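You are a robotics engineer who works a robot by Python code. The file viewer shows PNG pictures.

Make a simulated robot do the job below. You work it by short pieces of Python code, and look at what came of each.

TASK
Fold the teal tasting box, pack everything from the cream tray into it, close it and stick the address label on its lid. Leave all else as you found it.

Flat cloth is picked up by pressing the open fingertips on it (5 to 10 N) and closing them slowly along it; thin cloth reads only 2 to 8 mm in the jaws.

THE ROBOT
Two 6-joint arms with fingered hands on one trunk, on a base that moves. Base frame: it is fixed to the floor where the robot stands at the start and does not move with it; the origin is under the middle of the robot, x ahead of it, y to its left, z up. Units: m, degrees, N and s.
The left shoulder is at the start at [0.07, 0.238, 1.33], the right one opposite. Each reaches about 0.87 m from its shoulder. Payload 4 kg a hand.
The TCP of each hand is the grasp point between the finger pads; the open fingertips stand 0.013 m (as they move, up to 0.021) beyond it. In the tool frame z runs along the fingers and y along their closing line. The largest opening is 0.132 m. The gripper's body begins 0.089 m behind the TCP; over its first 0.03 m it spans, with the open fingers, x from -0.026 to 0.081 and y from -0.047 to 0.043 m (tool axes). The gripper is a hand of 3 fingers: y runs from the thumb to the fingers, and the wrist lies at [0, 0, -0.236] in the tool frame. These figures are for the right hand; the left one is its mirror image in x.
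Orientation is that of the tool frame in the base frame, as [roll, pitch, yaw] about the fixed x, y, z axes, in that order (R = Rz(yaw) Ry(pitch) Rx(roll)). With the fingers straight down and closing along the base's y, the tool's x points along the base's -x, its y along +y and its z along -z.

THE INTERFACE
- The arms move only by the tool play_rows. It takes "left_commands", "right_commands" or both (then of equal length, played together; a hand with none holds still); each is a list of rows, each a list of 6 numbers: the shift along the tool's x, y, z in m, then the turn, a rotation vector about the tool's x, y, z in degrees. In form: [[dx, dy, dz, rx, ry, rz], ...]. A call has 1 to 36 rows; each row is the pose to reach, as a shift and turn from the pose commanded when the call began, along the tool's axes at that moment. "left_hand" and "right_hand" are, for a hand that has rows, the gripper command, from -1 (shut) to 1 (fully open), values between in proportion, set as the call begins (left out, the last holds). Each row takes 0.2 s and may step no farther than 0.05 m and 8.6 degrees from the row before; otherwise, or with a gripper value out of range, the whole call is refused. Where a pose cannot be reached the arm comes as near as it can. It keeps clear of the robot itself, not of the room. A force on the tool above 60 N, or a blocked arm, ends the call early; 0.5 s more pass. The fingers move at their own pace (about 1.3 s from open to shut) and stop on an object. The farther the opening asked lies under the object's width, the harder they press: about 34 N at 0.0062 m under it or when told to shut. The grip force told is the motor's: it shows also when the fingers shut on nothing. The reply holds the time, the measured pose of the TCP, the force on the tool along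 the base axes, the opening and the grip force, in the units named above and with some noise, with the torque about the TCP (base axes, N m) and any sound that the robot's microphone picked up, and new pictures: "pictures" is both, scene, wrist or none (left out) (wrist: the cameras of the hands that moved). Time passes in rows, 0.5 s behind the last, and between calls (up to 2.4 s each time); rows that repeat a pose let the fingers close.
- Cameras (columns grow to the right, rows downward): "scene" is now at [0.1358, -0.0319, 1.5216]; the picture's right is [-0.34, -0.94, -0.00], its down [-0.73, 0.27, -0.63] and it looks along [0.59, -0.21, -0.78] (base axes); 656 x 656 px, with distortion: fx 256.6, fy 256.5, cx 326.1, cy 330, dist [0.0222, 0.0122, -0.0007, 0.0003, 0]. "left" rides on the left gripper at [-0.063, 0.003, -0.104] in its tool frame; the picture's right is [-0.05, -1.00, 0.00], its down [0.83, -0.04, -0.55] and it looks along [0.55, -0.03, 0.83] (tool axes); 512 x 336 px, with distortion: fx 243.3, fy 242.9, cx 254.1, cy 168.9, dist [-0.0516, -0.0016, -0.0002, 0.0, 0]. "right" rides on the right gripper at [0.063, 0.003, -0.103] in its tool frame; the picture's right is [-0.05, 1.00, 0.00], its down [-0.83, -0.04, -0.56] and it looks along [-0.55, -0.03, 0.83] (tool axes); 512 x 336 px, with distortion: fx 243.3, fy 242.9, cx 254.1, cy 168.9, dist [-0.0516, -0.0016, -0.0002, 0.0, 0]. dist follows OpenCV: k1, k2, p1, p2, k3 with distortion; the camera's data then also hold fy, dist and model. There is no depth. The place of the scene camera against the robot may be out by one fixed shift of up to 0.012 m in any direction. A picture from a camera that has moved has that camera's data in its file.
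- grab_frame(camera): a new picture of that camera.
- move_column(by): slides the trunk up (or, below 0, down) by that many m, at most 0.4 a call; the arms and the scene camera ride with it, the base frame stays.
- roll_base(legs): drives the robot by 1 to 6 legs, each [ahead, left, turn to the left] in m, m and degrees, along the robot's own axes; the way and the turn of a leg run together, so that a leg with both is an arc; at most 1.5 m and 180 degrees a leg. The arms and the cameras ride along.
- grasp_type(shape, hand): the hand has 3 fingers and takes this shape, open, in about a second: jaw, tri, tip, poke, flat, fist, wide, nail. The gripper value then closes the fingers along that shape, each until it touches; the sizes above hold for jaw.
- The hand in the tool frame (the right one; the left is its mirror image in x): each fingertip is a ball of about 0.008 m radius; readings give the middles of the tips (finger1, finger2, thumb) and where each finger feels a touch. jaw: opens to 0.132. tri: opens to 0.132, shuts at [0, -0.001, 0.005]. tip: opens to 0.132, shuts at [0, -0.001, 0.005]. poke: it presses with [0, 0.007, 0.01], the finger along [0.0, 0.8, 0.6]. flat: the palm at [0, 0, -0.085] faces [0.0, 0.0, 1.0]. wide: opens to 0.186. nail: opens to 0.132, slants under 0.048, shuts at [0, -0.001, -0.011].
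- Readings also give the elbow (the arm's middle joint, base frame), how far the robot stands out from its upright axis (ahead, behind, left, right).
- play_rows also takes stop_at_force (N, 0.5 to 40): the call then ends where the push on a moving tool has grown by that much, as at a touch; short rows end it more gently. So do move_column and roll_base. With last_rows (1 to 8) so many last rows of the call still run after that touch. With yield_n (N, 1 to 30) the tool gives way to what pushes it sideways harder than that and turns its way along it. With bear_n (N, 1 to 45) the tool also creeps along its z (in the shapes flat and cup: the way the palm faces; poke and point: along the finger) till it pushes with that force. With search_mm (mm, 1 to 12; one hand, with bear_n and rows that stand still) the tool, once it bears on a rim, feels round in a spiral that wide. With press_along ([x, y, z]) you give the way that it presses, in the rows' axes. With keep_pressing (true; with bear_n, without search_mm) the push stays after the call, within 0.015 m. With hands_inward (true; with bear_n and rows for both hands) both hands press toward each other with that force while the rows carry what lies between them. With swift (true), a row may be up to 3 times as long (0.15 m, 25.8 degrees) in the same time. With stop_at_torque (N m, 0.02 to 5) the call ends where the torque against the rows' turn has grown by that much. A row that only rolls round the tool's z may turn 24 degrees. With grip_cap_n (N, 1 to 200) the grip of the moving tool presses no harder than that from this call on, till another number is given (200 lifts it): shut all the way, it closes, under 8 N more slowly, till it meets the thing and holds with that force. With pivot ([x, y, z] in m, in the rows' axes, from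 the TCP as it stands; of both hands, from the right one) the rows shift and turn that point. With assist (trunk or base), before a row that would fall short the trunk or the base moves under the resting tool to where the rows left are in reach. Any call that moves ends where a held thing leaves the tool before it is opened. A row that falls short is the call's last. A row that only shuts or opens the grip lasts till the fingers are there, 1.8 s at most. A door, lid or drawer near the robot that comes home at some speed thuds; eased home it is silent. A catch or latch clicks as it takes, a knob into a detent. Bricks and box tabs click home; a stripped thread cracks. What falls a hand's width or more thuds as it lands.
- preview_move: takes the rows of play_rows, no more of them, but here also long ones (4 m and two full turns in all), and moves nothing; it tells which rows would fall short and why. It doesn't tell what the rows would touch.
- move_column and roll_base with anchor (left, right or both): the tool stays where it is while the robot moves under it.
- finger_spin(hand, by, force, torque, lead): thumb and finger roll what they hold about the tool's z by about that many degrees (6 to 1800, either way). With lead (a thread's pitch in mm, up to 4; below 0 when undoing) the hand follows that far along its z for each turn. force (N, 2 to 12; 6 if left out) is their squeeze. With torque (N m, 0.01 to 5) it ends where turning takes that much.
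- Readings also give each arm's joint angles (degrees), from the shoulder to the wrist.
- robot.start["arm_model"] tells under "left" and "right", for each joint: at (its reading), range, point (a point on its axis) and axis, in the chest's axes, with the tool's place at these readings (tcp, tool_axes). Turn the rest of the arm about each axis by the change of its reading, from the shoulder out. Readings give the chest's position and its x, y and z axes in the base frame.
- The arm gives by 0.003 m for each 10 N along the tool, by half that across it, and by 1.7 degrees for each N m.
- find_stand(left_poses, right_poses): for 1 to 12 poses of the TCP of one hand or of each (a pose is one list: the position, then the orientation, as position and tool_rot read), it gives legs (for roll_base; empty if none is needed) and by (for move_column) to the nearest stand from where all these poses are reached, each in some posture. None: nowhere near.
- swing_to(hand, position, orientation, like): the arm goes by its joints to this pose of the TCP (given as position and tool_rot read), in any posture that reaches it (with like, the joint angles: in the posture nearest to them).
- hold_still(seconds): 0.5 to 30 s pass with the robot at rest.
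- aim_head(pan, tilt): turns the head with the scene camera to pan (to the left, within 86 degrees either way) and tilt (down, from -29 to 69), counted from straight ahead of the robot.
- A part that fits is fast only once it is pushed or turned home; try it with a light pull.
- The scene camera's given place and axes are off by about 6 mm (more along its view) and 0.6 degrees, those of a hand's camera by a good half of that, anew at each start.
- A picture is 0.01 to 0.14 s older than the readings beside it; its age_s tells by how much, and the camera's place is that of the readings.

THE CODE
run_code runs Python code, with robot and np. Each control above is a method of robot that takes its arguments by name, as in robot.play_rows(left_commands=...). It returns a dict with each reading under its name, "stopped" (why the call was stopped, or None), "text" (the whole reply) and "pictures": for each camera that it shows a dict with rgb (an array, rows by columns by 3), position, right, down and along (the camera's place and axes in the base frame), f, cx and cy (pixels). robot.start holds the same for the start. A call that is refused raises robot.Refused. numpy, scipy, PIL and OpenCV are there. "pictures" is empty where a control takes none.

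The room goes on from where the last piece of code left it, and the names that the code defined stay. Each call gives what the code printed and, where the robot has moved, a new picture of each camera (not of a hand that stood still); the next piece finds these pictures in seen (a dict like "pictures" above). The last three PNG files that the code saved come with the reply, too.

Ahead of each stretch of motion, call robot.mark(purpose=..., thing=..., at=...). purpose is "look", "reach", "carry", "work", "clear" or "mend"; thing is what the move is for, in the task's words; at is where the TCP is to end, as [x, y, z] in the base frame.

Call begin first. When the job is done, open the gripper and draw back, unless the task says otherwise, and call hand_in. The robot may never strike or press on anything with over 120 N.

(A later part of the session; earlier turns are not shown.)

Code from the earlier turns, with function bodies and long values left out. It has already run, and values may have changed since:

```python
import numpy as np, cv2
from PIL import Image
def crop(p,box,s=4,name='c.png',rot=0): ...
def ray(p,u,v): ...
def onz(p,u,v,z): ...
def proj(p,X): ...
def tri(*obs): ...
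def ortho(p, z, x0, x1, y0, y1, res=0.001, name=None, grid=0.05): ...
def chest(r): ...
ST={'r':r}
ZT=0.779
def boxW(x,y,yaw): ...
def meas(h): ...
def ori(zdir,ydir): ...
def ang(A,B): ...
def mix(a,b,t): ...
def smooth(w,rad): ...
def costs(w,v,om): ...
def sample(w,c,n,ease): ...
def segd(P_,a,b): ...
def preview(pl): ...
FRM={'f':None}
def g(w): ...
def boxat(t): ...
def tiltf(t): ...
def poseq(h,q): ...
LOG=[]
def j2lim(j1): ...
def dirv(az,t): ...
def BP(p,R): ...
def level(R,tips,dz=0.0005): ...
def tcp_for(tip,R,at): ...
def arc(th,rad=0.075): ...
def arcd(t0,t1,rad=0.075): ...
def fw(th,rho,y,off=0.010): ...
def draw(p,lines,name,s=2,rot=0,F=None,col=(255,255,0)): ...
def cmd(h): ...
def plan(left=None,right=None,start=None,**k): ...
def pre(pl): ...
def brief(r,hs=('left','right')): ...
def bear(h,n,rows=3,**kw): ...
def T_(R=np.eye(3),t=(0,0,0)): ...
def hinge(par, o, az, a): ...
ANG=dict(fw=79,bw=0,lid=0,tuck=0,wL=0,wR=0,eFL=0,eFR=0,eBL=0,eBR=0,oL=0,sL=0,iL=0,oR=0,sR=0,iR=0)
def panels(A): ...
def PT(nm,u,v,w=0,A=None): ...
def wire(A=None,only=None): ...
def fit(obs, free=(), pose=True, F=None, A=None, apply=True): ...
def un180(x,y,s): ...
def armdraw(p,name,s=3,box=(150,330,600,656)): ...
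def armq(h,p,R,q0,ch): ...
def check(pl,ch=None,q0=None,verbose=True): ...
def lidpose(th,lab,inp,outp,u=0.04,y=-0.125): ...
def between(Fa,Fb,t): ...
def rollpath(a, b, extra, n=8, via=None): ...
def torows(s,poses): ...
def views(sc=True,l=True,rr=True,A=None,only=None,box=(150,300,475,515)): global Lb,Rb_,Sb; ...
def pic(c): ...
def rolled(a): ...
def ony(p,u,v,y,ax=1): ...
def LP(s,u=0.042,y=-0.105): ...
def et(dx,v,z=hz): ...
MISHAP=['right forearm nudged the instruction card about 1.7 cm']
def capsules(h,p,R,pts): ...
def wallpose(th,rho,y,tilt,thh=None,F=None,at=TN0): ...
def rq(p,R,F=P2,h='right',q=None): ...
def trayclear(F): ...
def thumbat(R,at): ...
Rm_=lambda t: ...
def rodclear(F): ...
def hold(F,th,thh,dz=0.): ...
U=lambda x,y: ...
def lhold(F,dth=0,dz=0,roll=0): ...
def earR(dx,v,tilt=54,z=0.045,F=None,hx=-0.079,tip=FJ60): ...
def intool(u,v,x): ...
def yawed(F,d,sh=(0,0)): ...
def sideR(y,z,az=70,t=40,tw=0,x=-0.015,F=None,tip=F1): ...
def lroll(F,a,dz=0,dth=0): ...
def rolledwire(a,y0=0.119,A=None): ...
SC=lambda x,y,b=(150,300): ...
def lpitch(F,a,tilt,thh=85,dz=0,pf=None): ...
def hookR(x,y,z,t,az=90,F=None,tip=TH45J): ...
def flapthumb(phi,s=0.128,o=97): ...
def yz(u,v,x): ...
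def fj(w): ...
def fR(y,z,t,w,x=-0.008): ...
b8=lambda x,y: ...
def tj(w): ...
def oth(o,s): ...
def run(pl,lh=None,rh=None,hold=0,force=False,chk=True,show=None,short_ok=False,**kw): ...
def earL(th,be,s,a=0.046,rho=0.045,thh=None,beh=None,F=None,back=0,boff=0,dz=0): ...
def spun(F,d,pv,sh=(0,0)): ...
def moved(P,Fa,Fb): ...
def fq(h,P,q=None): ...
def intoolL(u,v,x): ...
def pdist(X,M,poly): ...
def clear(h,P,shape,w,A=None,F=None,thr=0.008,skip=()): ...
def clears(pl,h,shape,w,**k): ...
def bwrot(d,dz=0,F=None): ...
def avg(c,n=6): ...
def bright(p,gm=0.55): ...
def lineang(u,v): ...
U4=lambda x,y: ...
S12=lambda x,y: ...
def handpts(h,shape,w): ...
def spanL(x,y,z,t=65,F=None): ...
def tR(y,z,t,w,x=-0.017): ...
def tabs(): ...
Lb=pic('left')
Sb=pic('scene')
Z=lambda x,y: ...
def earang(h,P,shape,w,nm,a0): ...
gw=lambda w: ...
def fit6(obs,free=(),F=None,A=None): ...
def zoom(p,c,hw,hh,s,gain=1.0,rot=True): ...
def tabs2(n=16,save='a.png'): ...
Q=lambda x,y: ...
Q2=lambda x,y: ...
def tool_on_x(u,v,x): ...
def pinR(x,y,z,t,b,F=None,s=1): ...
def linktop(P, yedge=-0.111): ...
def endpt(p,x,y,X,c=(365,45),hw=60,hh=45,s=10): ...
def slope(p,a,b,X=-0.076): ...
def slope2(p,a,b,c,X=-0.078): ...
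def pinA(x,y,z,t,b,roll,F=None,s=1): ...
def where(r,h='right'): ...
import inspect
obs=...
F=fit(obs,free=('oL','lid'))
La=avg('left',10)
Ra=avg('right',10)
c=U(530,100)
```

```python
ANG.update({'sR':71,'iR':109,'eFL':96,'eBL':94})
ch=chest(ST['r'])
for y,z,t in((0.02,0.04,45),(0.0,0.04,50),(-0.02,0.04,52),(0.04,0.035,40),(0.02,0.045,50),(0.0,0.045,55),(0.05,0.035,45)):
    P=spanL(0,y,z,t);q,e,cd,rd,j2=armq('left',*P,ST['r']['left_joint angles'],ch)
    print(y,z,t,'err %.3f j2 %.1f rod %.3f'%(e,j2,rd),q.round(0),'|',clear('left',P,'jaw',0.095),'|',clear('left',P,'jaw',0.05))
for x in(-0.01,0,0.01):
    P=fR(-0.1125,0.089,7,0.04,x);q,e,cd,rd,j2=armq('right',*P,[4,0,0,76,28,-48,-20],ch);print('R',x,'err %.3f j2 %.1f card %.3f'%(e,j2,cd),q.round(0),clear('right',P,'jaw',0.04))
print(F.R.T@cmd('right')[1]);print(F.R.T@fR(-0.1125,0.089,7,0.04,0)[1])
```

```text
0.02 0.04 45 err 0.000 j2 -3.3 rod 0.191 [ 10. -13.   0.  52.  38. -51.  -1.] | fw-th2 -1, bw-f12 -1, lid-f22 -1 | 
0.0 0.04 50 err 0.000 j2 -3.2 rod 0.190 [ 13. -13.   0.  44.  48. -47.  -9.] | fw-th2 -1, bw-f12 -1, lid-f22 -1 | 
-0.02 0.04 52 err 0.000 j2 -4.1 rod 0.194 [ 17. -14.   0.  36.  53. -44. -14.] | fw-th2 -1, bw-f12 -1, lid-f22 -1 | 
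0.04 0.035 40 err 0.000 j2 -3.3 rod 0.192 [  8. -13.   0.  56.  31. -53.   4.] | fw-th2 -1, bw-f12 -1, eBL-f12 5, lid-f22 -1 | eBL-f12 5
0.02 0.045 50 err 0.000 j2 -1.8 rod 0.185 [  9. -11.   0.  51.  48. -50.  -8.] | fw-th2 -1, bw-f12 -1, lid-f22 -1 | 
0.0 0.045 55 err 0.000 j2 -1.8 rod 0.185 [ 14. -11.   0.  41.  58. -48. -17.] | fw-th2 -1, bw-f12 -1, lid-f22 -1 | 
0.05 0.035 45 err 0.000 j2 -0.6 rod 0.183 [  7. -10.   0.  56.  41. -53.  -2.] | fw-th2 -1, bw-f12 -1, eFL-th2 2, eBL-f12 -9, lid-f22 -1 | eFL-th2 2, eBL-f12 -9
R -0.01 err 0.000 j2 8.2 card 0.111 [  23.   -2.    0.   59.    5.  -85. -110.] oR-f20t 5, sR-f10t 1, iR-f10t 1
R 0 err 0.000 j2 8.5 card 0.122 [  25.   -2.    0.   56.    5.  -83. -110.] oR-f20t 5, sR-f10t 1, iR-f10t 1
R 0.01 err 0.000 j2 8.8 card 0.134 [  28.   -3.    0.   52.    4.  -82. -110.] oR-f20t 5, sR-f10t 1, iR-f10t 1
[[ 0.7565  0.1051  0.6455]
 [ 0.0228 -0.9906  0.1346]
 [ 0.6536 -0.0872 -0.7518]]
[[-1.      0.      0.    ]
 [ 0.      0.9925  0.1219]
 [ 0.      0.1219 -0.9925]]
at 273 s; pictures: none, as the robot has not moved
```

```python
def dists(h,P,shape,w,names,A=None):
    F=FRM['f'];H,N_=handpts(h,shape,w);X=np.array([F.inv(P[0]+P[1]@v) for v in H[:,:3]]);Pn=panels(A or ANG);o={}
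    for nm in names:
        d=pdist(X,*Pn[nm])-H[:,3];i=d.argmin();o[nm]=(round(d[i]*1000,1),N_[i],X[i].round(3))
    return o
for t in(50,55,60,65):
  for y in(0.06,0.04,0.02,0.0,-0.02):
    for z in np.arange(0.03,0.08,0.002):
        P=spanL(0,y,z,t);d=dists('left',P,'jaw',0.1,('eFL','eBL'))
        if min(d['eFL'][0],d['eBL'][0])>=3: break
    q,e,cd,rd,j2=armq('left',*P,ST['r']['left_joint angles'],ch)
    d=dists('left',P,'jaw',0.1,('fw','bw'))
    print(t,y,round(z,3),'e %.3f j2 %.1f'%(e,j2),q.round(0),d)
```

```text
50 0.06 0.068 e 0.000 j2 1.2 [  3.  -8.   0.  65.  47. -58.  -3.] {'fw': (np.float64(2.9), 'th1', array([-0.062,  0.071,  0.077])), 'bw': (np.float64(0.7), 'f11', array([0.063, 0.096, 0.082]))}
50 0.04 0.052 e 0.000 j2 -0.3 [  6. -10.   0.  57.  47. -54.  -6.] {'fw': (np.float64(-0.6), 'th2', array([-0.064,  0.077,  0.083])), 'bw': (np.float64(-2.0), 'f12', array([0.064, 0.084, 0.074]))}
50 0.02 0.034 e 0.000 j2 -1.4 [ 11. -11.   0.  46.  50. -48. -11.] {'fw': (np.float64(-2.0), 'th2', array([-0.064,  0.057,  0.065])), 'bw': (np.float64(-2.0), 'f12', array([0.064, 0.064, 0.056]))}
50 0.0 0.03 e 0.000 j2 -2.8 [ 15. -12.   0.  39.  51. -45. -13.] {'fw': (np.float64(-2.0), 'th2', array([-0.064,  0.037,  0.061])), 'bw': (np.float64(-2.0), 'f12', array([0.064, 0.044, 0.052]))}
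50 -0.02 0.03 e 0.000 j2 -4.3 [ 19. -14.   0.  32.  52. -42. -15.] {'fw': (np.float64(-2.0), 'th2', array([-0.064,  0.017,  0.061])), 'bw': (np.float64(-2.0), 'f12', array([0.064, 0.024, 0.052]))}
55 0.06 0.072 e 0.000 j2 2.8 [  3.  -7.   0.  63.  55. -57.  -8.] {'fw': (np.float64(3.3), 'th1', array([-0.062,  0.071,  0.08 ])), 'bw': (np.float64(1.1), 'f11', array([0.063, 0.097, 0.083]))}
55 0.04 0.06 e 0.000 j2 1.1 [  6.  -8.   0.  56.  56. -54. -11.] {'fw': (np.float64(0.3), 'th1', array([-0.063,  0.07 ,  0.081])), 'bw': (np.float64(-2.0), 'f12', array([0.064, 0.086, 0.078]))}
55 0.02 0.046 e 0.000 j2 -0.2 [ 11. -10.   0.  46.  58. -50. -16.] {'fw': (np.float64(-2.0), 'th2', array([-0.064,  0.059,  0.074])), 'bw': (np.float64(-2.0), 'f12', array([0.064, 0.066, 0.064]))}
55 0.0 0.03 e 0.000 j2 -1.3 [ 18. -11.   0.  31.  64. -45. -24.] {'fw': (np.float64(-2.0), 'th2', array([-0.064,  0.039,  0.058])), 'bw': (np.float64(-2.0), 'f22', array([0.064, 0.032, 0.067]))}
55 -0.02 0.03 e 0.000 j2 -1.8 [ 23. -12.   0.  21.  68. -41. -29.] {'fw': (np.float64(-2.0), 'th2', array([-0.064,  0.019,  0.058])), 'bw': (np.float64(-2.0), 'f22', array([0.064, 0.012, 0.067]))}
60 0.06 0.078 e 0.000 j2 4.2 [  3.  -5.   0.  60.  64. -58. -14.] {'fw': (np.float64(5.0), 'th1', array([-0.062,  0.072,  0.085])), 'bw': (np.float64(1.7), 'f11', array([0.062, 0.088, 0.08 ]))}
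60 0.04 0.066 e 0.000 j2 2.5 [  7.  -7.   0.  53.  65. -55. -18.] {'fw': (np.float64(1.4), 'th1', array([-0.062,  0.062,  0.079])), 'bw': (np.float64(-1.7), 'f12', array([0.064, 0.088, 0.08 ]))}
60 0.02 0.056 e 0.000 j2 0.9 [ 11.  -9.   0.  45.  66. -52. -22.] {'fw': (np.float64(-1.6), 'th2', array([-0.064,  0.062,  0.08 ])), 'bw': (np.float64(-2.0), 'f12', array([0.064, 0.068, 0.07 ]))}
60 0.0 0.04 e 0.000 j2 -0.2 [ 18. -10.   0.  29.  73. -47. -31.] {'fw': (np.float64(-2.0), 'th2', array([-0.064,  0.042,  0.064])), 'bw': (np.float64(-2.0), 'f22', array([0.064, 0.036, 0.074]))}
60 -0.02 0.04 e 0.000 j2 -0.2 [ 25. -11.   0.  16.  78. -44. -38.] {'fw': (np.float64(-2.0), 'th2', array([-0.064,  0.022,  0.064])), 'bw': (np.float64(-2.0), 'f22', array([0.064, 0.016, 0.074]))}
65 0.06 0.078 e 0.000 j2 5.4 [  5.  -4.   0.  54.  73. -58. -22.] {'fw': (np.float64(4.5), 'th1', array([-0.062,  0.073,  0.084])), 'bw': (np.float64(0.8), 'f11', array([0.063, 0.098, 0.083]))}
65 0.04 0.072 e 0.000 j2 3.6 [  8.  -6.   0.  49.  73. -56. -24.] {'fw': (np.float64(2.4), 'th1', array([-0.062,  0.063,  0.083])), 'bw': (np.float64(-1.2), 'f12', array([0.064, 0.089, 0.081]))}
65 0.02 0.064 e 0.000 j2 2.0 [ 12.  -7.   0.  41.  75. -54. -28.] {'fw': (np.float64(-0.1), 'th1', array([-0.063,  0.053,  0.079])), 'bw': (np.float64(-2.0), 'f12', array([0.064, 0.069, 0.073]))}
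65 0.0 0.052 e 0.000 j2 0.7 [ 19.  -9.   0.  26.  80. -50. -37.] {'fw': (np.float64(-2.0), 'th2', array([-0.064,  0.044,  0.072])), 'bw': (np.float64(-2.0), 'f12', array([0.064, 0.049, 0.061]))}
65 -0.02 0.052 e 0.001 j2 1.2 [ 27. -10.   0.  11.  87. -48. -47.] {'fw': (np.float64(-2.0), 'th2', array([-0.064,  0.024,  0.072])), 'bw': (np.float64(-2.0), 'f12', array([0.064, 0.029, 0.061]))}
at 273 s; pictures: none, as the robot has not moved
```

```python
F=FRM['f']
p0,R0=cmd('right');p0b=F.inv(p0)
Pend=fR(-0.1128,0.093,7,0.04,0.0);pe=F.inv(Pend[0]);print(p0b,pe)
rw=[]
for u,zz,b in((0.12,0.112,36),(0.3,0.116,26),(0.5,0.116,16),(0.75,0.112,7),(0.92,0.104,1)):
    xy=p0b[:2]+(pe[:2]-p0b[:2])*np.array([min(1,u*2.2),u]);rw.append(pinA(xy[0],xy[1],zz,5+2*u,b,180*(1-u)))
rw.append(Pend)
lw=[spanL(-0.004,0.155,0.06,65),spanL(0,0.135,0.102,65),spanL(0,0.075,0.098,65),spanL(0,0.005,0.058,65)]
pl=plan(left=lw,right=rw,rad=0.02,v=0.03)
check(pl)
for i,P in enumerate(pl['left']):
    w=max(0.06,0.171-0.022*i);print(i,F.inv(P[0]),round(w,3),clear('left',P,'wide' if w>0.132 else 'jaw',w),'| R',F.inv(pl['right'][i][0]),clear('right',pl['right'][i],'jaw',0.04))
print(pre(pl))
```

```text
[ 0.0452 -0.1179  0.106 ] [-0.     -0.1412  0.0947]
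left 23 rows ikerr 0.000 card 0.284 rods 0.175 q [ 16.  -9.   0.  33.  77. -52. -33.] j2margin 1 j4min 33 |j5|max 87 |j6| 52-63 |j7|max 33
right 23 rows ikerr 0.000 card 0.025 rods 0.377 q [  25.   -2.    0.   57.    5.  -84. -110.] j2margin 7 j4min 57 |j5|max 26 |j6| 49-85 |j7|max 110
0 [-0.0109  0.153   0.0408] 0.171  | R [ 0.0421 -0.1186  0.1075] wR-f10t 7
1 [-0.0078  0.1538  0.0497] 0.149  | R [ 0.0367 -0.1199  0.1101] 
2 [-0.0053  0.1531  0.0587] 0.127  | R [ 0.0318 -0.1211  0.112 ] 
3 [-0.0036  0.1507  0.0676] 0.105  | R [ 0.0272 -0.1221  0.1133] 
4 [-0.0025  0.1472  0.0762] 0.083  | R [ 0.0228 -0.1232  0.1143] 
5 [-0.0016  0.1432  0.0847] 0.061  | R [ 0.0187 -0.1242  0.1151] 
6 [-0.0009  0.1379  0.0924] 0.06  | R [ 0.0148 -0.1252  0.1156] 
7 [-0.0003  0.1304  0.0979] 0.06 wL-f22 7 | R [ 0.0111 -0.1262  0.1159] 
8 [-0.      0.1215  0.1006] 0.06 wL-f22 6 | R [ 0.0076 -0.1272  0.116 ] 
9 [-0.      0.1121  0.1005] 0.06 eBL-f10t 6, wL-f22 6 | R [ 0.0048 -0.1283  0.1159] 
10 [-0.      0.1027  0.0998] 0.06 eBL-f10 7, wL-f22 6 | R [ 0.0026 -0.1293  0.1156] 
11 [-0.      0.0933  0.0992] 0.06 wL-f22 6 | R [ 0.0012 -0.1303  0.1152] 
12 [-0.      0.084   0.0979] 0.06 wL-f22 6 | R [ 0.0003 -0.1314  0.1147] 
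13 [-0.      0.0749  0.0956] 0.06 lid-f22 8, wL-f22 7 | R [ 0.     -0.1324  0.114 ] 
14 [-0.      0.0661  0.0923] 0.06 lid-f22 7, wL-f22 7 | R [-0.     -0.1335  0.1133] 
15 [-0.      0.0577  0.0881] 0.06 lid-f22 7, wL-f12 7 | R [-0.     -0.1345  0.1122] 
16 [-0.      0.0495  0.0834] 0.06 lid-f22 7 | R [ 0.     -0.1355  0.111 ] 
17 [0.     0.0413 0.0788] 0.06 lid-f22 7 | R [-0.     -0.1366  0.1095] 
18 [-0.      0.0332  0.0741] 0.06 lid-f22 7 | R [-0.     -0.1376  0.1075] 
19 [0.     0.025  0.0694] 0.06 eBL-f12 7, lid-f22 7 | R [-0.     -0.1387  0.1051] 
20 [-0.      0.0168  0.0648] 0.06 eBL-f12 6, lid-f22 7 | R [-0.     -0.1397  0.1018] 
21 [0.     0.0087 0.0601] 0.06 bw-f12 8, eBL-f12 5, lid-f22 8 | R [-0.     -0.1408  0.0971] sR-f20t 7, iR-f20t 7
22 [0.    0.005 0.058] 0.06 bw-f12 8, eBL-f12 5, lid-f22 8 | R [-0.     -0.1412  0.0947] sR-f10t 5, iR-f10t 5
[]
at 273 s; pictures: scene
```

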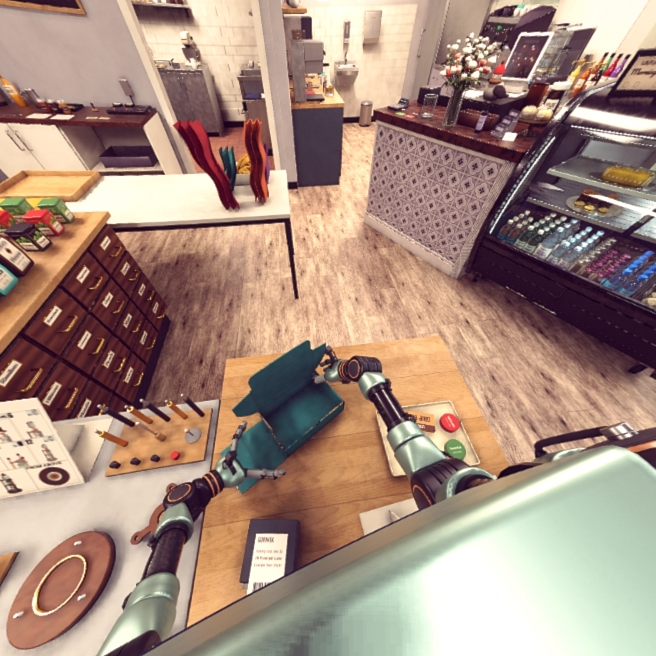

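```python
lw=[spanL(-0.006,0.155,0.06,65),spanL(-0.005,0.135,0.104,65),spanL(-0.005,0.075,0.10,65),spanL(0,0.005,0.058,65)]
pl=plan(left=lw,right=rw,rad=0.02,v=0.03)
robot.mark(purpose='mend',thing='right side wall tabs of the teal box',at=pl['right'][-1][0].tolist())
r=run(pl,lh=gw(0.05),rh=g(0.04))
views(True,True,True,ANG,box=(150,300,475,530))
```

```text
left p [0.0001 0.0046 0.0586] F [-0.2 -0.  -0.4] w 0.0508 g 0.1 tips [[0.0327, -0.0055, 0.0673], [0.0332, 0.0052, 0.0455], [-0.0342, 0.0008, 0.0569]]
right p [ 0.0005 -0.141   0.0938] F [ 0.1  0.4 -0.5] w 0.0397 g 0.0 tips [[-0.0112, -0.1135, 0.0918], [0.0127, -0.1124, 0.0922], [-0.0002, -0.169, 0.0874]]
   stops so far : 1, the hardest at 61 N
at 278 s; pictures: scene, right, left, a.png, b.png, c.png
```

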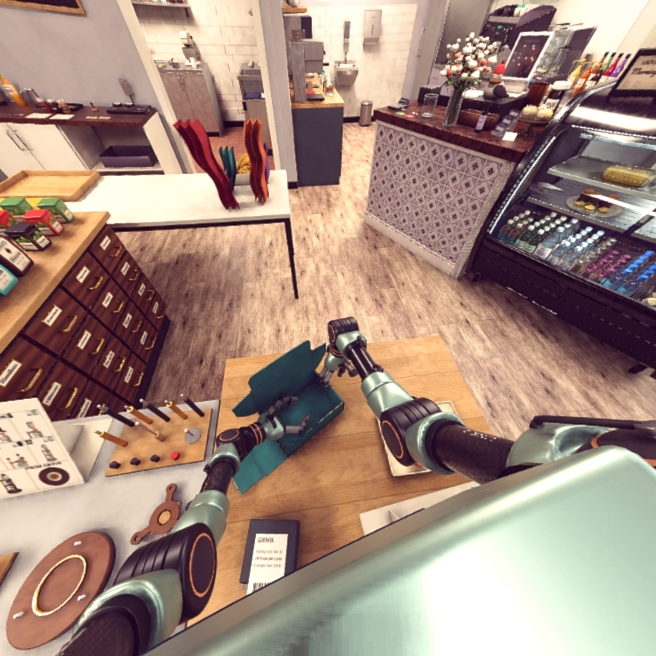

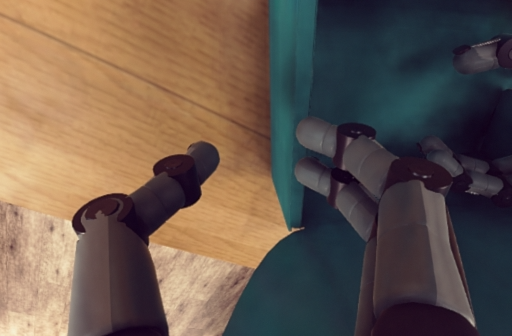

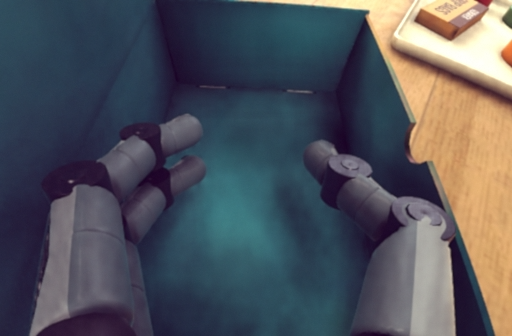

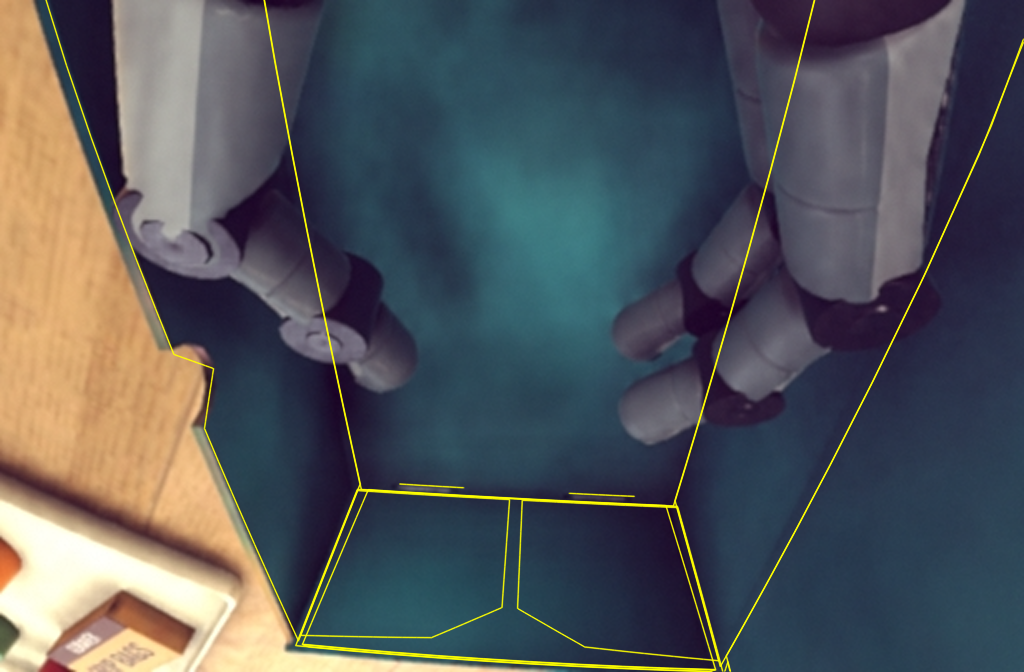

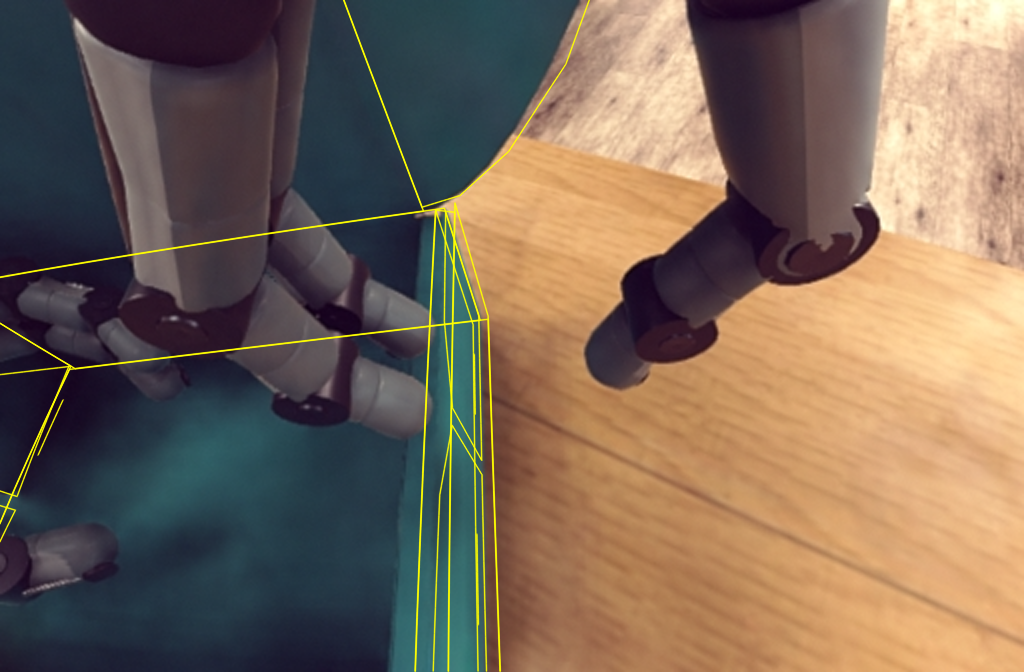

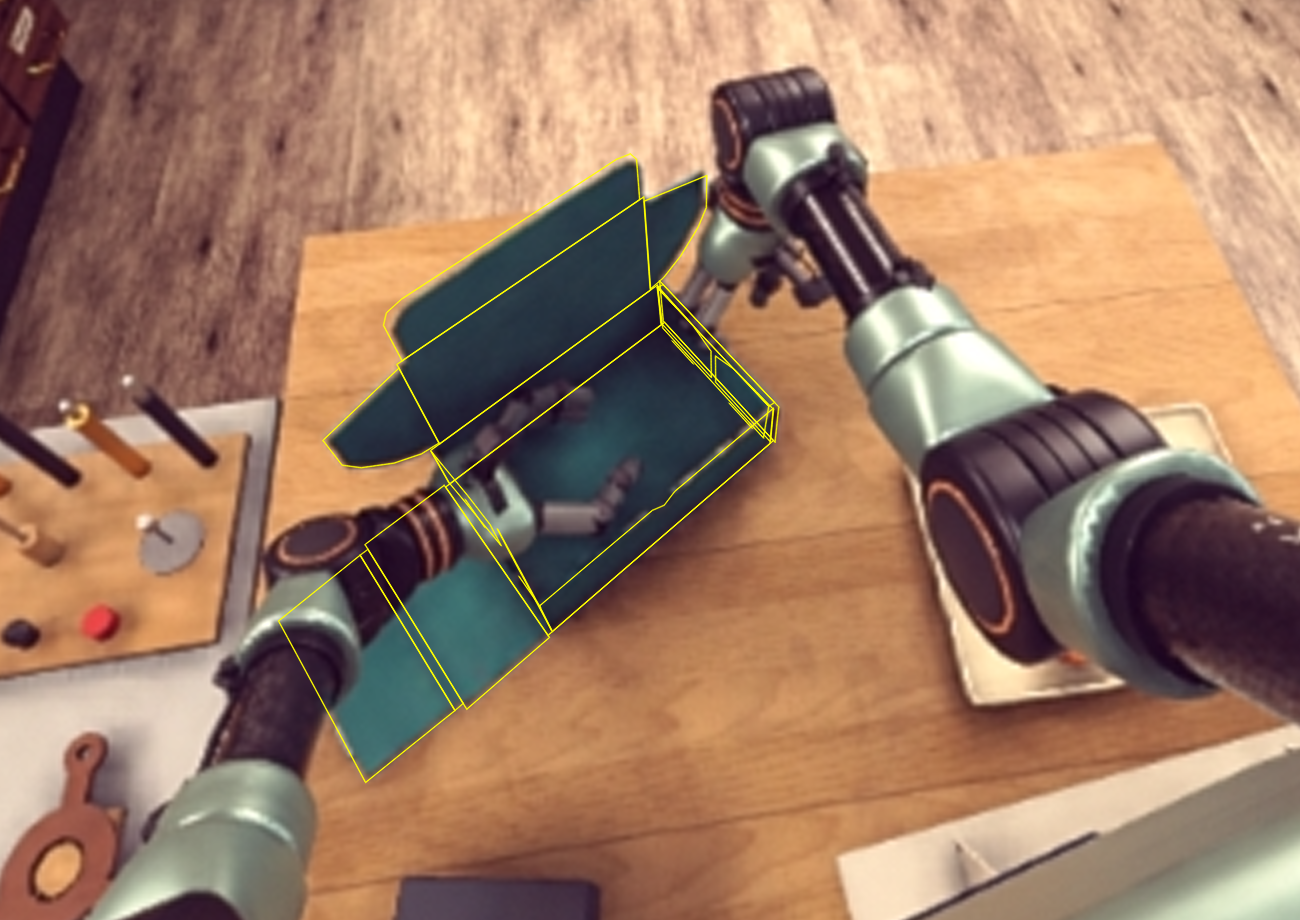

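```python
La=avg('left',10);Ra=avg('right',6);L0=La
zoom(La,(256,88),100,22,6,2.2,rot=False).save('a.png')
im=zoom(Ra,(305,150),50,60,8,1.6,rot=False)
r=ST['r'];p,R=meas('right')
im=np.array(im)
def mk(X,col):
    u=proj(Ra,X)[0];cv2.drawMarker(im,(int((u[0]+.5-255)*8),int((u[1]+.5-90)*8)),col,0,14,1)
for t in r['right_fingertips'][:2]:
    X=p+R@np.array(t);mk(X,(255,255,0));b=F.inv(X);mk(F.p([b[0],b[1],0.080]),(255,0,0))
    u=proj(Ra,X)[0];d=(X-Ra['position'])@Ra['along'];cv2.circle(im,(int((u[0]+.5-255)*8),int((u[1]+.5-90)*8)),int(0.008/d*243*8),(255,255,0),1)
Image.fromarray(im).save('b.png')
zoom(La,(256,20),130,20,5,2.0,rot=False).save('c.png')
```

```text
at 278 s; pictures: a.png, b.png, c.png
```

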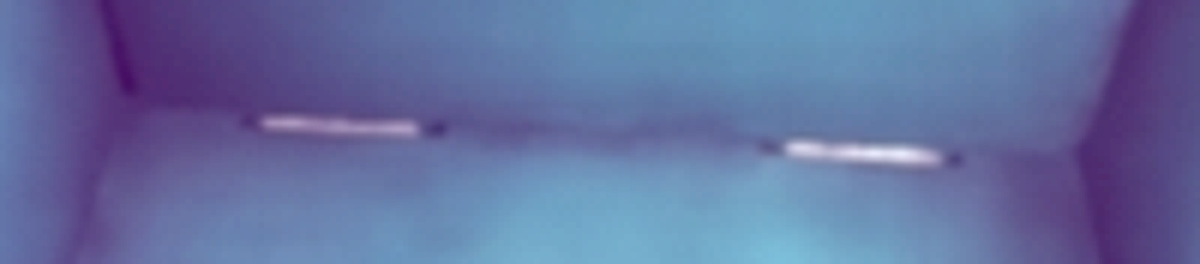

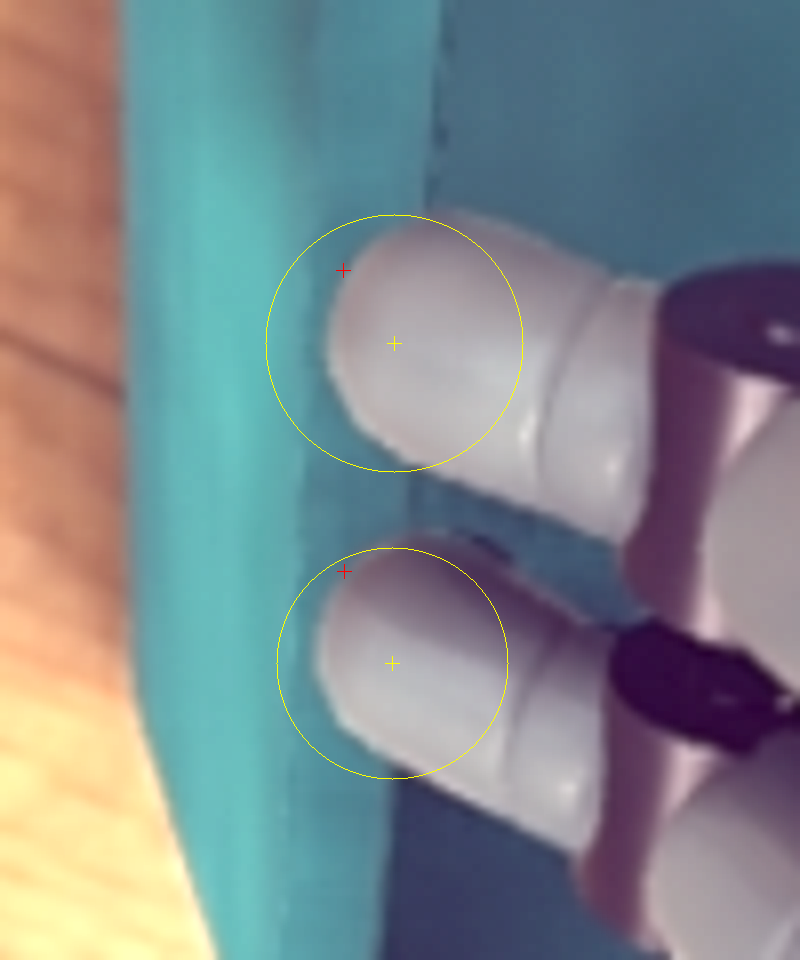

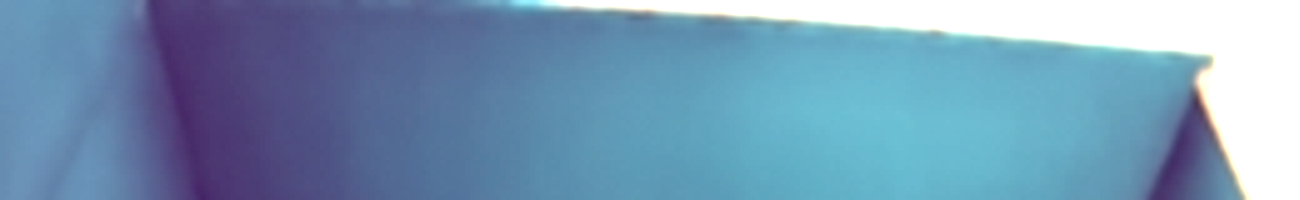

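```python
im=np.array(zoom(Ra,(256,155),110,40,6,1.6,rot=False))
for t in r['right_fingertips']:
    X=p+R@np.array(t)
    u=proj(Ra,X)[0];d=(X-Ra['position'])@Ra['along'];cv2.circle(im,(int((u[0]+.5-146)*6),int((u[1]+.5-115)*6)),int(0.008/d*243*6),(255,255,0),1)
Image.fromarray(im).save('b.png')
for uv in((255+441/8-.5,90+20/8-.5),(255+408/8-.5,90+500/8-.5),(255+380/8-.5,90+940/8-.5)): print(F.inv(onz(Ra,*uv,ZT+0.0795)))
```

```text
[-0.0273 -0.1076  0.0795]
[ 0.0075 -0.1077  0.0795]
[ 0.0505 -0.1075  0.0795]
at 278 s; pictures: b.png
```

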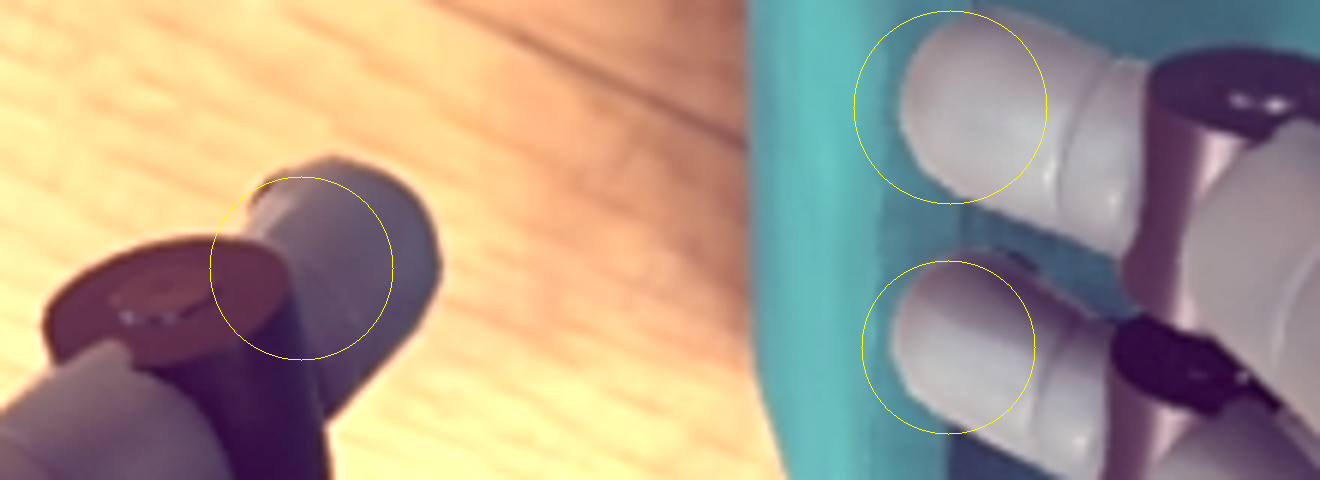

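```python
def pressR(d,y=-0.1122,x=0.0): return fR(y+0.05*d,0.0885-d,7,0.04,x-0.35*d)
def tabpic(p,name='a.png'):
    zoom(p,(256,55),135,55,5,2.2,rot=False).save(name)
robot.mark(purpose='work',thing='right side wall tabs of the teal box',at=pressR(0.006)[0].tolist())
r=run({'right':[pressR(-0.001),pressR(0.003),pressR(0.006)],'left':[cmd('left')]*3},lh=gw(0.084),hold=2);where(r)
L1=avg('left',8);tabpic(L1);tabpic(L0,'b.png')
```

```text
right p [ 0.0009 -0.1412  0.089 ] Fmean [ 0.97 -0.84  9.58] w 0.0407 g 0.0 tips [[-0.0106, -0.1137, 0.0872], [0.0133, -0.1126, 0.0877], [0.0002, -0.1691, 0.0824]]
   touch [[-0.0113, -0.1127, 0.0782], [0.0122, -0.1131, 0.0785], None]
left p [-0.0003  0.0048  0.0587] Fmean [ 0.35 -0.38 -0.24] w 0.0827 g 0.0 tips [[0.0495, -0.0039, 0.0681], [0.0501, 0.0051, 0.0456], [-0.0511, 0.0012, 0.0571]]
   stops so far : 1, the hardest at 61 N
torque [ 0.28 -0.04 -0.01] centre of push x 0.005 y -0.112 z_tool [ 0.002  0.127 -0.992]
at 279 s; pictures: scene, right, left, a.png, b.png
```

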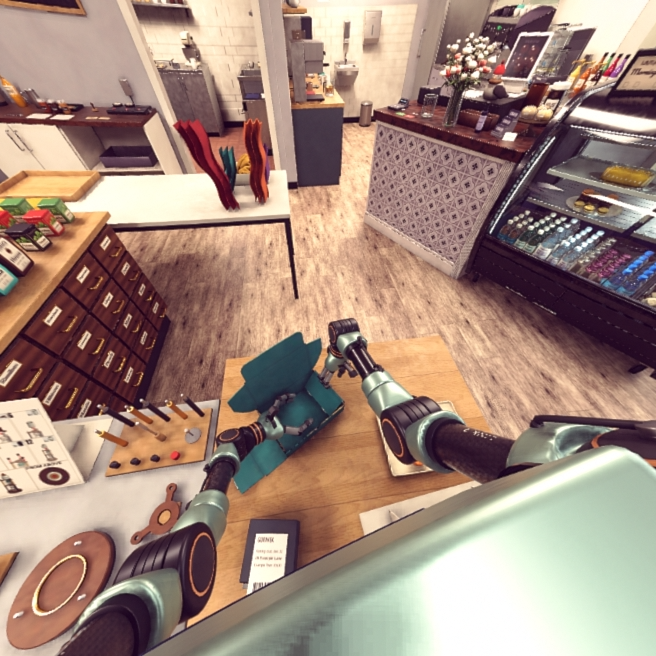

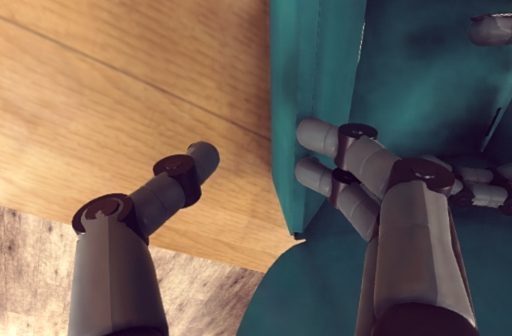

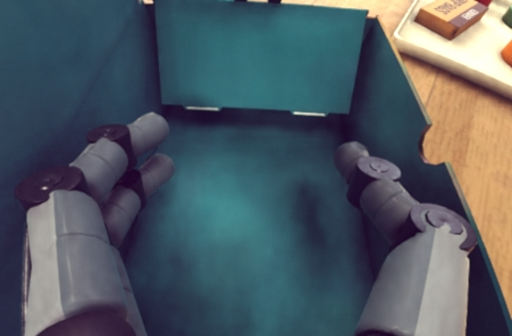

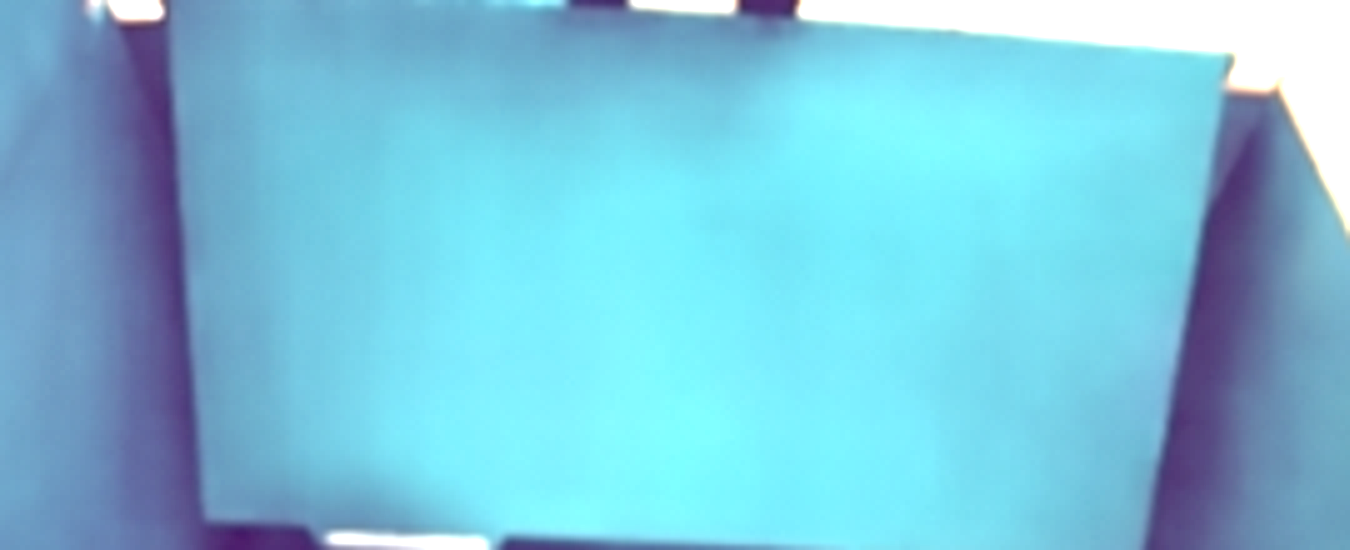

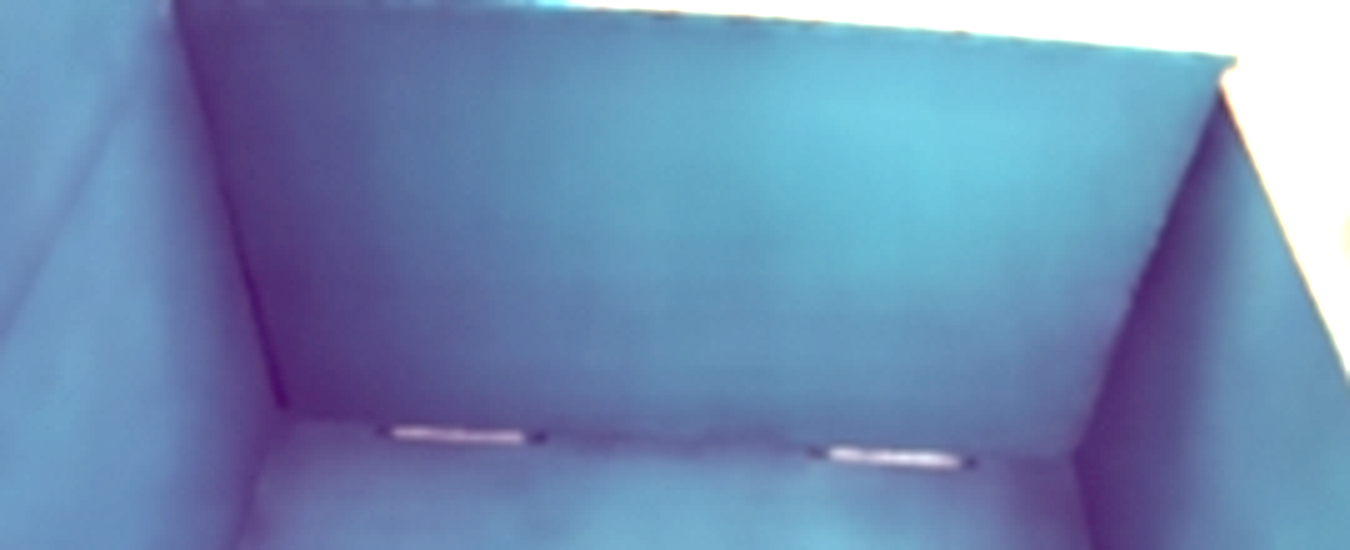

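```python
MISHAP.append('when the long walls were spread, the unlatched right inner wall swung out again')
def ridge(p):
    im=p['rgb'].astype(float).sum(2);out=[]
    for c in range(300,360,6):
        col=im[0:25,c:c+6].mean(1);hi=col[0:2].mean();lo=col[-6:].mean();out.append(((col-lo)/(hi-lo)).clip(0,1).sum())
    return np.mean(out).round(2)
print('ridge row',ridge(L0),ridge(L1))
r=run({'right':[pressR(0.010),pressR(0.014),pressR(0.018),pressR(0.021)]},hold=2);where(r)
L2=avg('left',8);print(ridge(L2))
def tabpic(p,name='a.png'):
    zoom(p,(256,65),135,65,5,2.0,rot=False).save(name)
tabpic(L2);tabpic(L1,'b.png')
```

```text
ridge row 7.23 6.89
right p [-0.0004 -0.1398  0.0869] Fmean [ 1.41 -0.95 34.2 ] w 0.0417 g 0.0 tips [[-0.0125, -0.1112, 0.0873], [0.0119, -0.1111, 0.0863], [-0.001, -0.1675, 0.0797]]
   touch [[-0.0154, -0.1102, 0.0785], [0.0078, -0.1101, 0.0771], None]
   stops so far : 1, the hardest at 61 N
torque [ 0.98  0.15 -0.05] centre of push x -0.005 y -0.111 z_tool [ 0.014  0.148 -0.989]
8.49
at 281 s; pictures: scene, a.png, b.png
```

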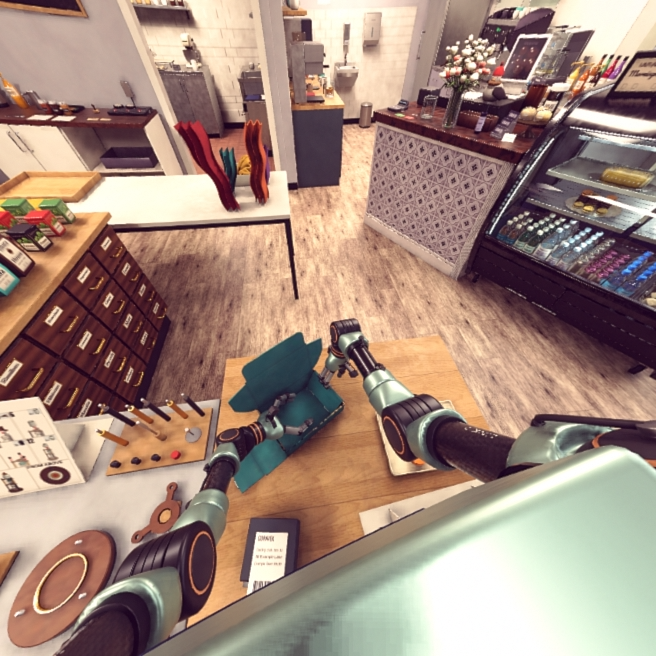

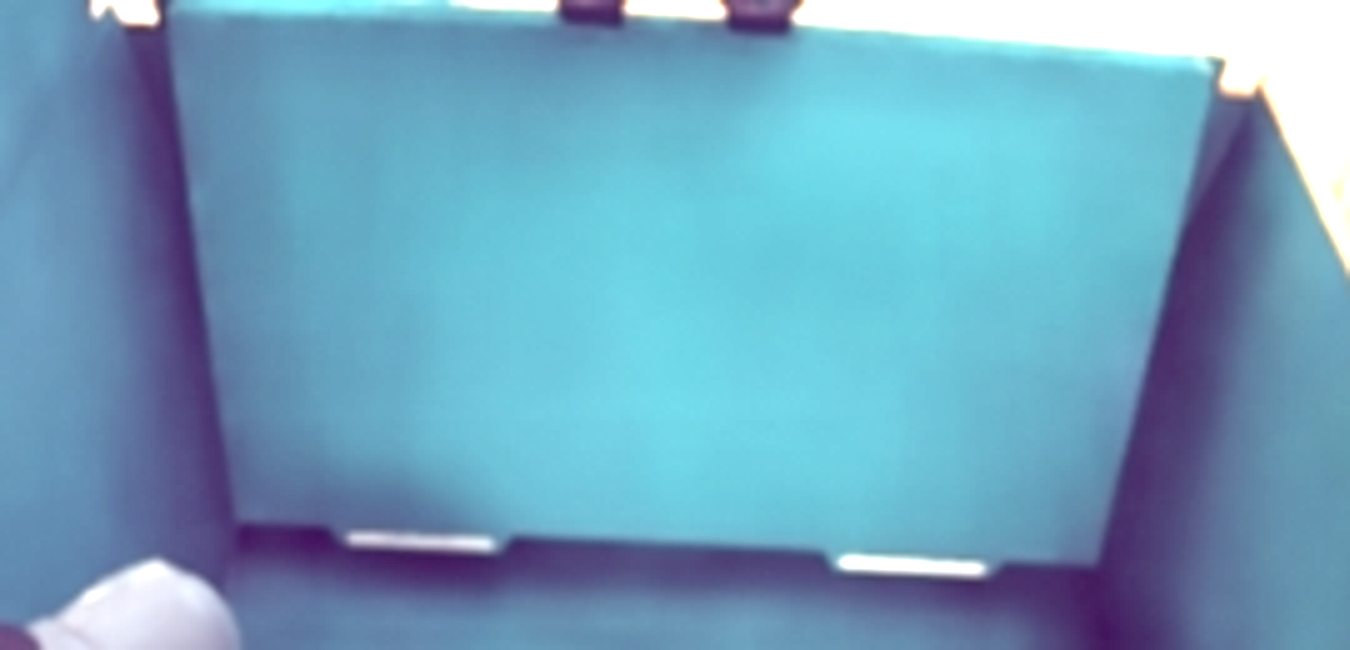

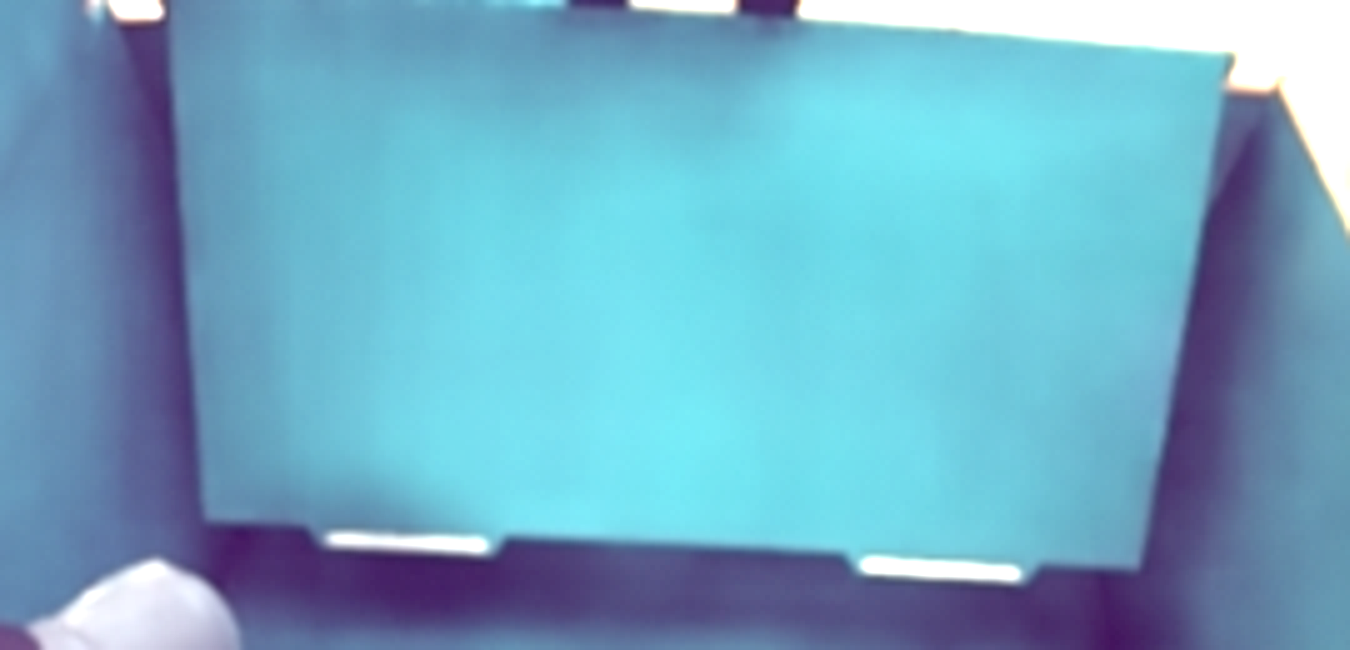

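```python
Z5=lambda x,y:(121+(x+.5)/5-.5,(y+.5)/5-.5)
for nm,Lx,pts in(('L1',L1,((204,520),(1141,568),(1226,57))),('L2',L2,((238,523),(1100,566),(1212,62)))):
    print(nm,[F.inv(ony(Lx,*Z5(*q),F,y)).round(4) if False else None for q,y in ()])
    o=[ray(Lx,*Z5(*q)) for q in pts];d=[F.R.T@x[1] for x in o];c=F.inv(o[0][0])
    # bottom corners at the same y, 0.14 apart
    k=0.14/abs(d[0][0]/d[0][1]-d[1][0]/d[1][1]);y=c[1]-k
    print('  bottom y %.4f z %.4f %.4f  psi %.1f'%(y,c[2]-k*d[0][2]/d[0][1],c[2]-k*d[1][2]/d[1][1],np.degrees(np.arcsin((y+0.1112)/0.071))))
ANG.update({'fw':87,'bw':87.5,'sR':82,'iR':76})
for t,z in((65,0.04),(70,0.045),(75,0.05),(75,0.055)):
    P=spanL(0,0.101,z,t);q,e,cd,rd,j2=armq('left',*P,ST['r']['left_joint angles'],chest(ST['r']))
    print(t,z,'e %.3f j2 %.1f rod %.3f'%(e,j2,rd),q.round(0),clear('left',P,'wide',0.186),'|',clear('left',P,'wide',0.16))
```

```text
L1 []
  bottom y -0.0604 z 0.0314 0.0314  psi 45.7
L2 []
  bottom y -0.0692 z 0.0216 0.0213  psi 36.2
65 0.04 e 0.000 j2 9.4 rod 0.175 [ 10.  -0.   0.  38.  83. -58. -35.] bw-f21 8, eBL-f21 8, wL-f21 7 | fw-th0 -3, bw-f21 -5, eFL-th0 -3, eBL-f21 -5, wL-f21 5
70 0.045 e 0.000 j2 10.1 rod 0.175 [ 15.   1.   0.  27.  91. -62. -44.] wL-f21 8 | fw-th0 -3, bw-f21 -4, eFL-th0 -3, eBL-f21 -4, lid-f21 7, wL-f21 3
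75 0.05 e 0.004 j2 11.0 rod 0.176 [ 22.   1.   0.  11.  99. -66. -56.] wL-f21 8 | fw-th0 -3, bw-f21 -4, eFL-th0 -3, eBL-f21 -4, lid-f20 4, wL-f21 2
75 0.055 e 0.001 j2 11.1 rod 0.175 [ 22.   1.   0.  11.  99. -67. -56.] wL-f21 4 | fw-th0 -3, bw-f21 -4, eFL-th0 -3, eBL-f21 -4, lid-f20 1, wL-f21 -2
at 281 s; pictures: none, as the robot has not moved
```

```python
lw=[spanL(-0.005,0.075,0.10,65),spanL(-0.005,0.135,0.104,65),spanL(-0.003,0.168,0.082,65)]
pl=plan(left=lw,rad=0.02,v=0.03);n=len(pl['left'])
pl['right']=[pressR(0.021+0.005*min(1,(i+1)/4),y=-0.1122-0.002*min(1,(i+1)/4)) for i in range(n)]
check(pl);clears(pl,'left','jaw',0.05,thr=0.004)
robot.mark(purpose='reach',thing='long walls of the teal box',at=spanL(0,0.101,0.04,65)[0].tolist())
r=run(pl,lh=gw(0.05));where(r)
pl=plan(left=[spanL(0,0.165,0.045,65),spanL(0,0.14,0.04,65)],rad=0.02,v=0.012)
r=run(pl,lh=1.0,show=('left','right'))
views(False,True,True,ANG)
```

```text
left 7 rows ikerr 0.000 card 0.287 rods 0.178 q [ -2.   7.   0.  63.  83. -64. -22.] j2margin 2 j4min 40 |j5|max 83 |j6| 53-64 |j7|max 28
right 7 rows ikerr 0.000 card 0.124 rods 0.419 q [  26.   -2.    0.   49.    5.  -77. -111.] j2margin 9 j4min 49 |j5|max 5 |j6| 77-78 |j7|max 111
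left p [-0.0036  0.1671  0.0826] F [0.1 0.2 0.3] w 0.0493 g 0.0 tips [[0.0289, 0.1576, 0.0912], [0.0299, 0.1669, 0.0698], [-0.0379, 0.1623, 0.0809]]
right p [-0.0003 -0.1405  0.087 ] F [ 3.  -0.  42.4] w 0.0399 g 0.0 tips [[-0.0121, -0.1109, 0.0866], [0.0121, -0.1118, 0.0866], [-0.001, -0.1682, 0.0796]]
   touch [[-0.0145, -0.1102, 0.0776], [0.0089, -0.1107, 0.0763], None]
   stops so far : 1, the hardest at 61 N
torque [ 1.26  0.3  -0.06] centre of push x -0.007 y -0.111 z_tool [ 0.011  0.156 -0.988]
left p [0.0007 0.1405 0.0407] F [-0.5 -0.6 -0.1] w 0.1855 g 0.0 tips [[0.1032, 0.1465, 0.0574], [0.1028, 0.1561, 0.0352], [-0.1, 0.1549, 0.0467]]
right p [-0.0002 -0.1408  0.0855] F [ 3.  -1.1 40.5] w 0.0396 g 0.0 tips [[-0.0115, -0.1121, 0.0844], [0.0122, -0.1122, 0.0851], [-0.0009, -0.1685, 0.0781]]
   touch [[-0.013, -0.1106, 0.076], [0.0079, -0.1107, 0.0764], None]
   stops so far : 1, the hardest at 61 N
at 286 s; pictures: scene, left, a.png, b.png
```

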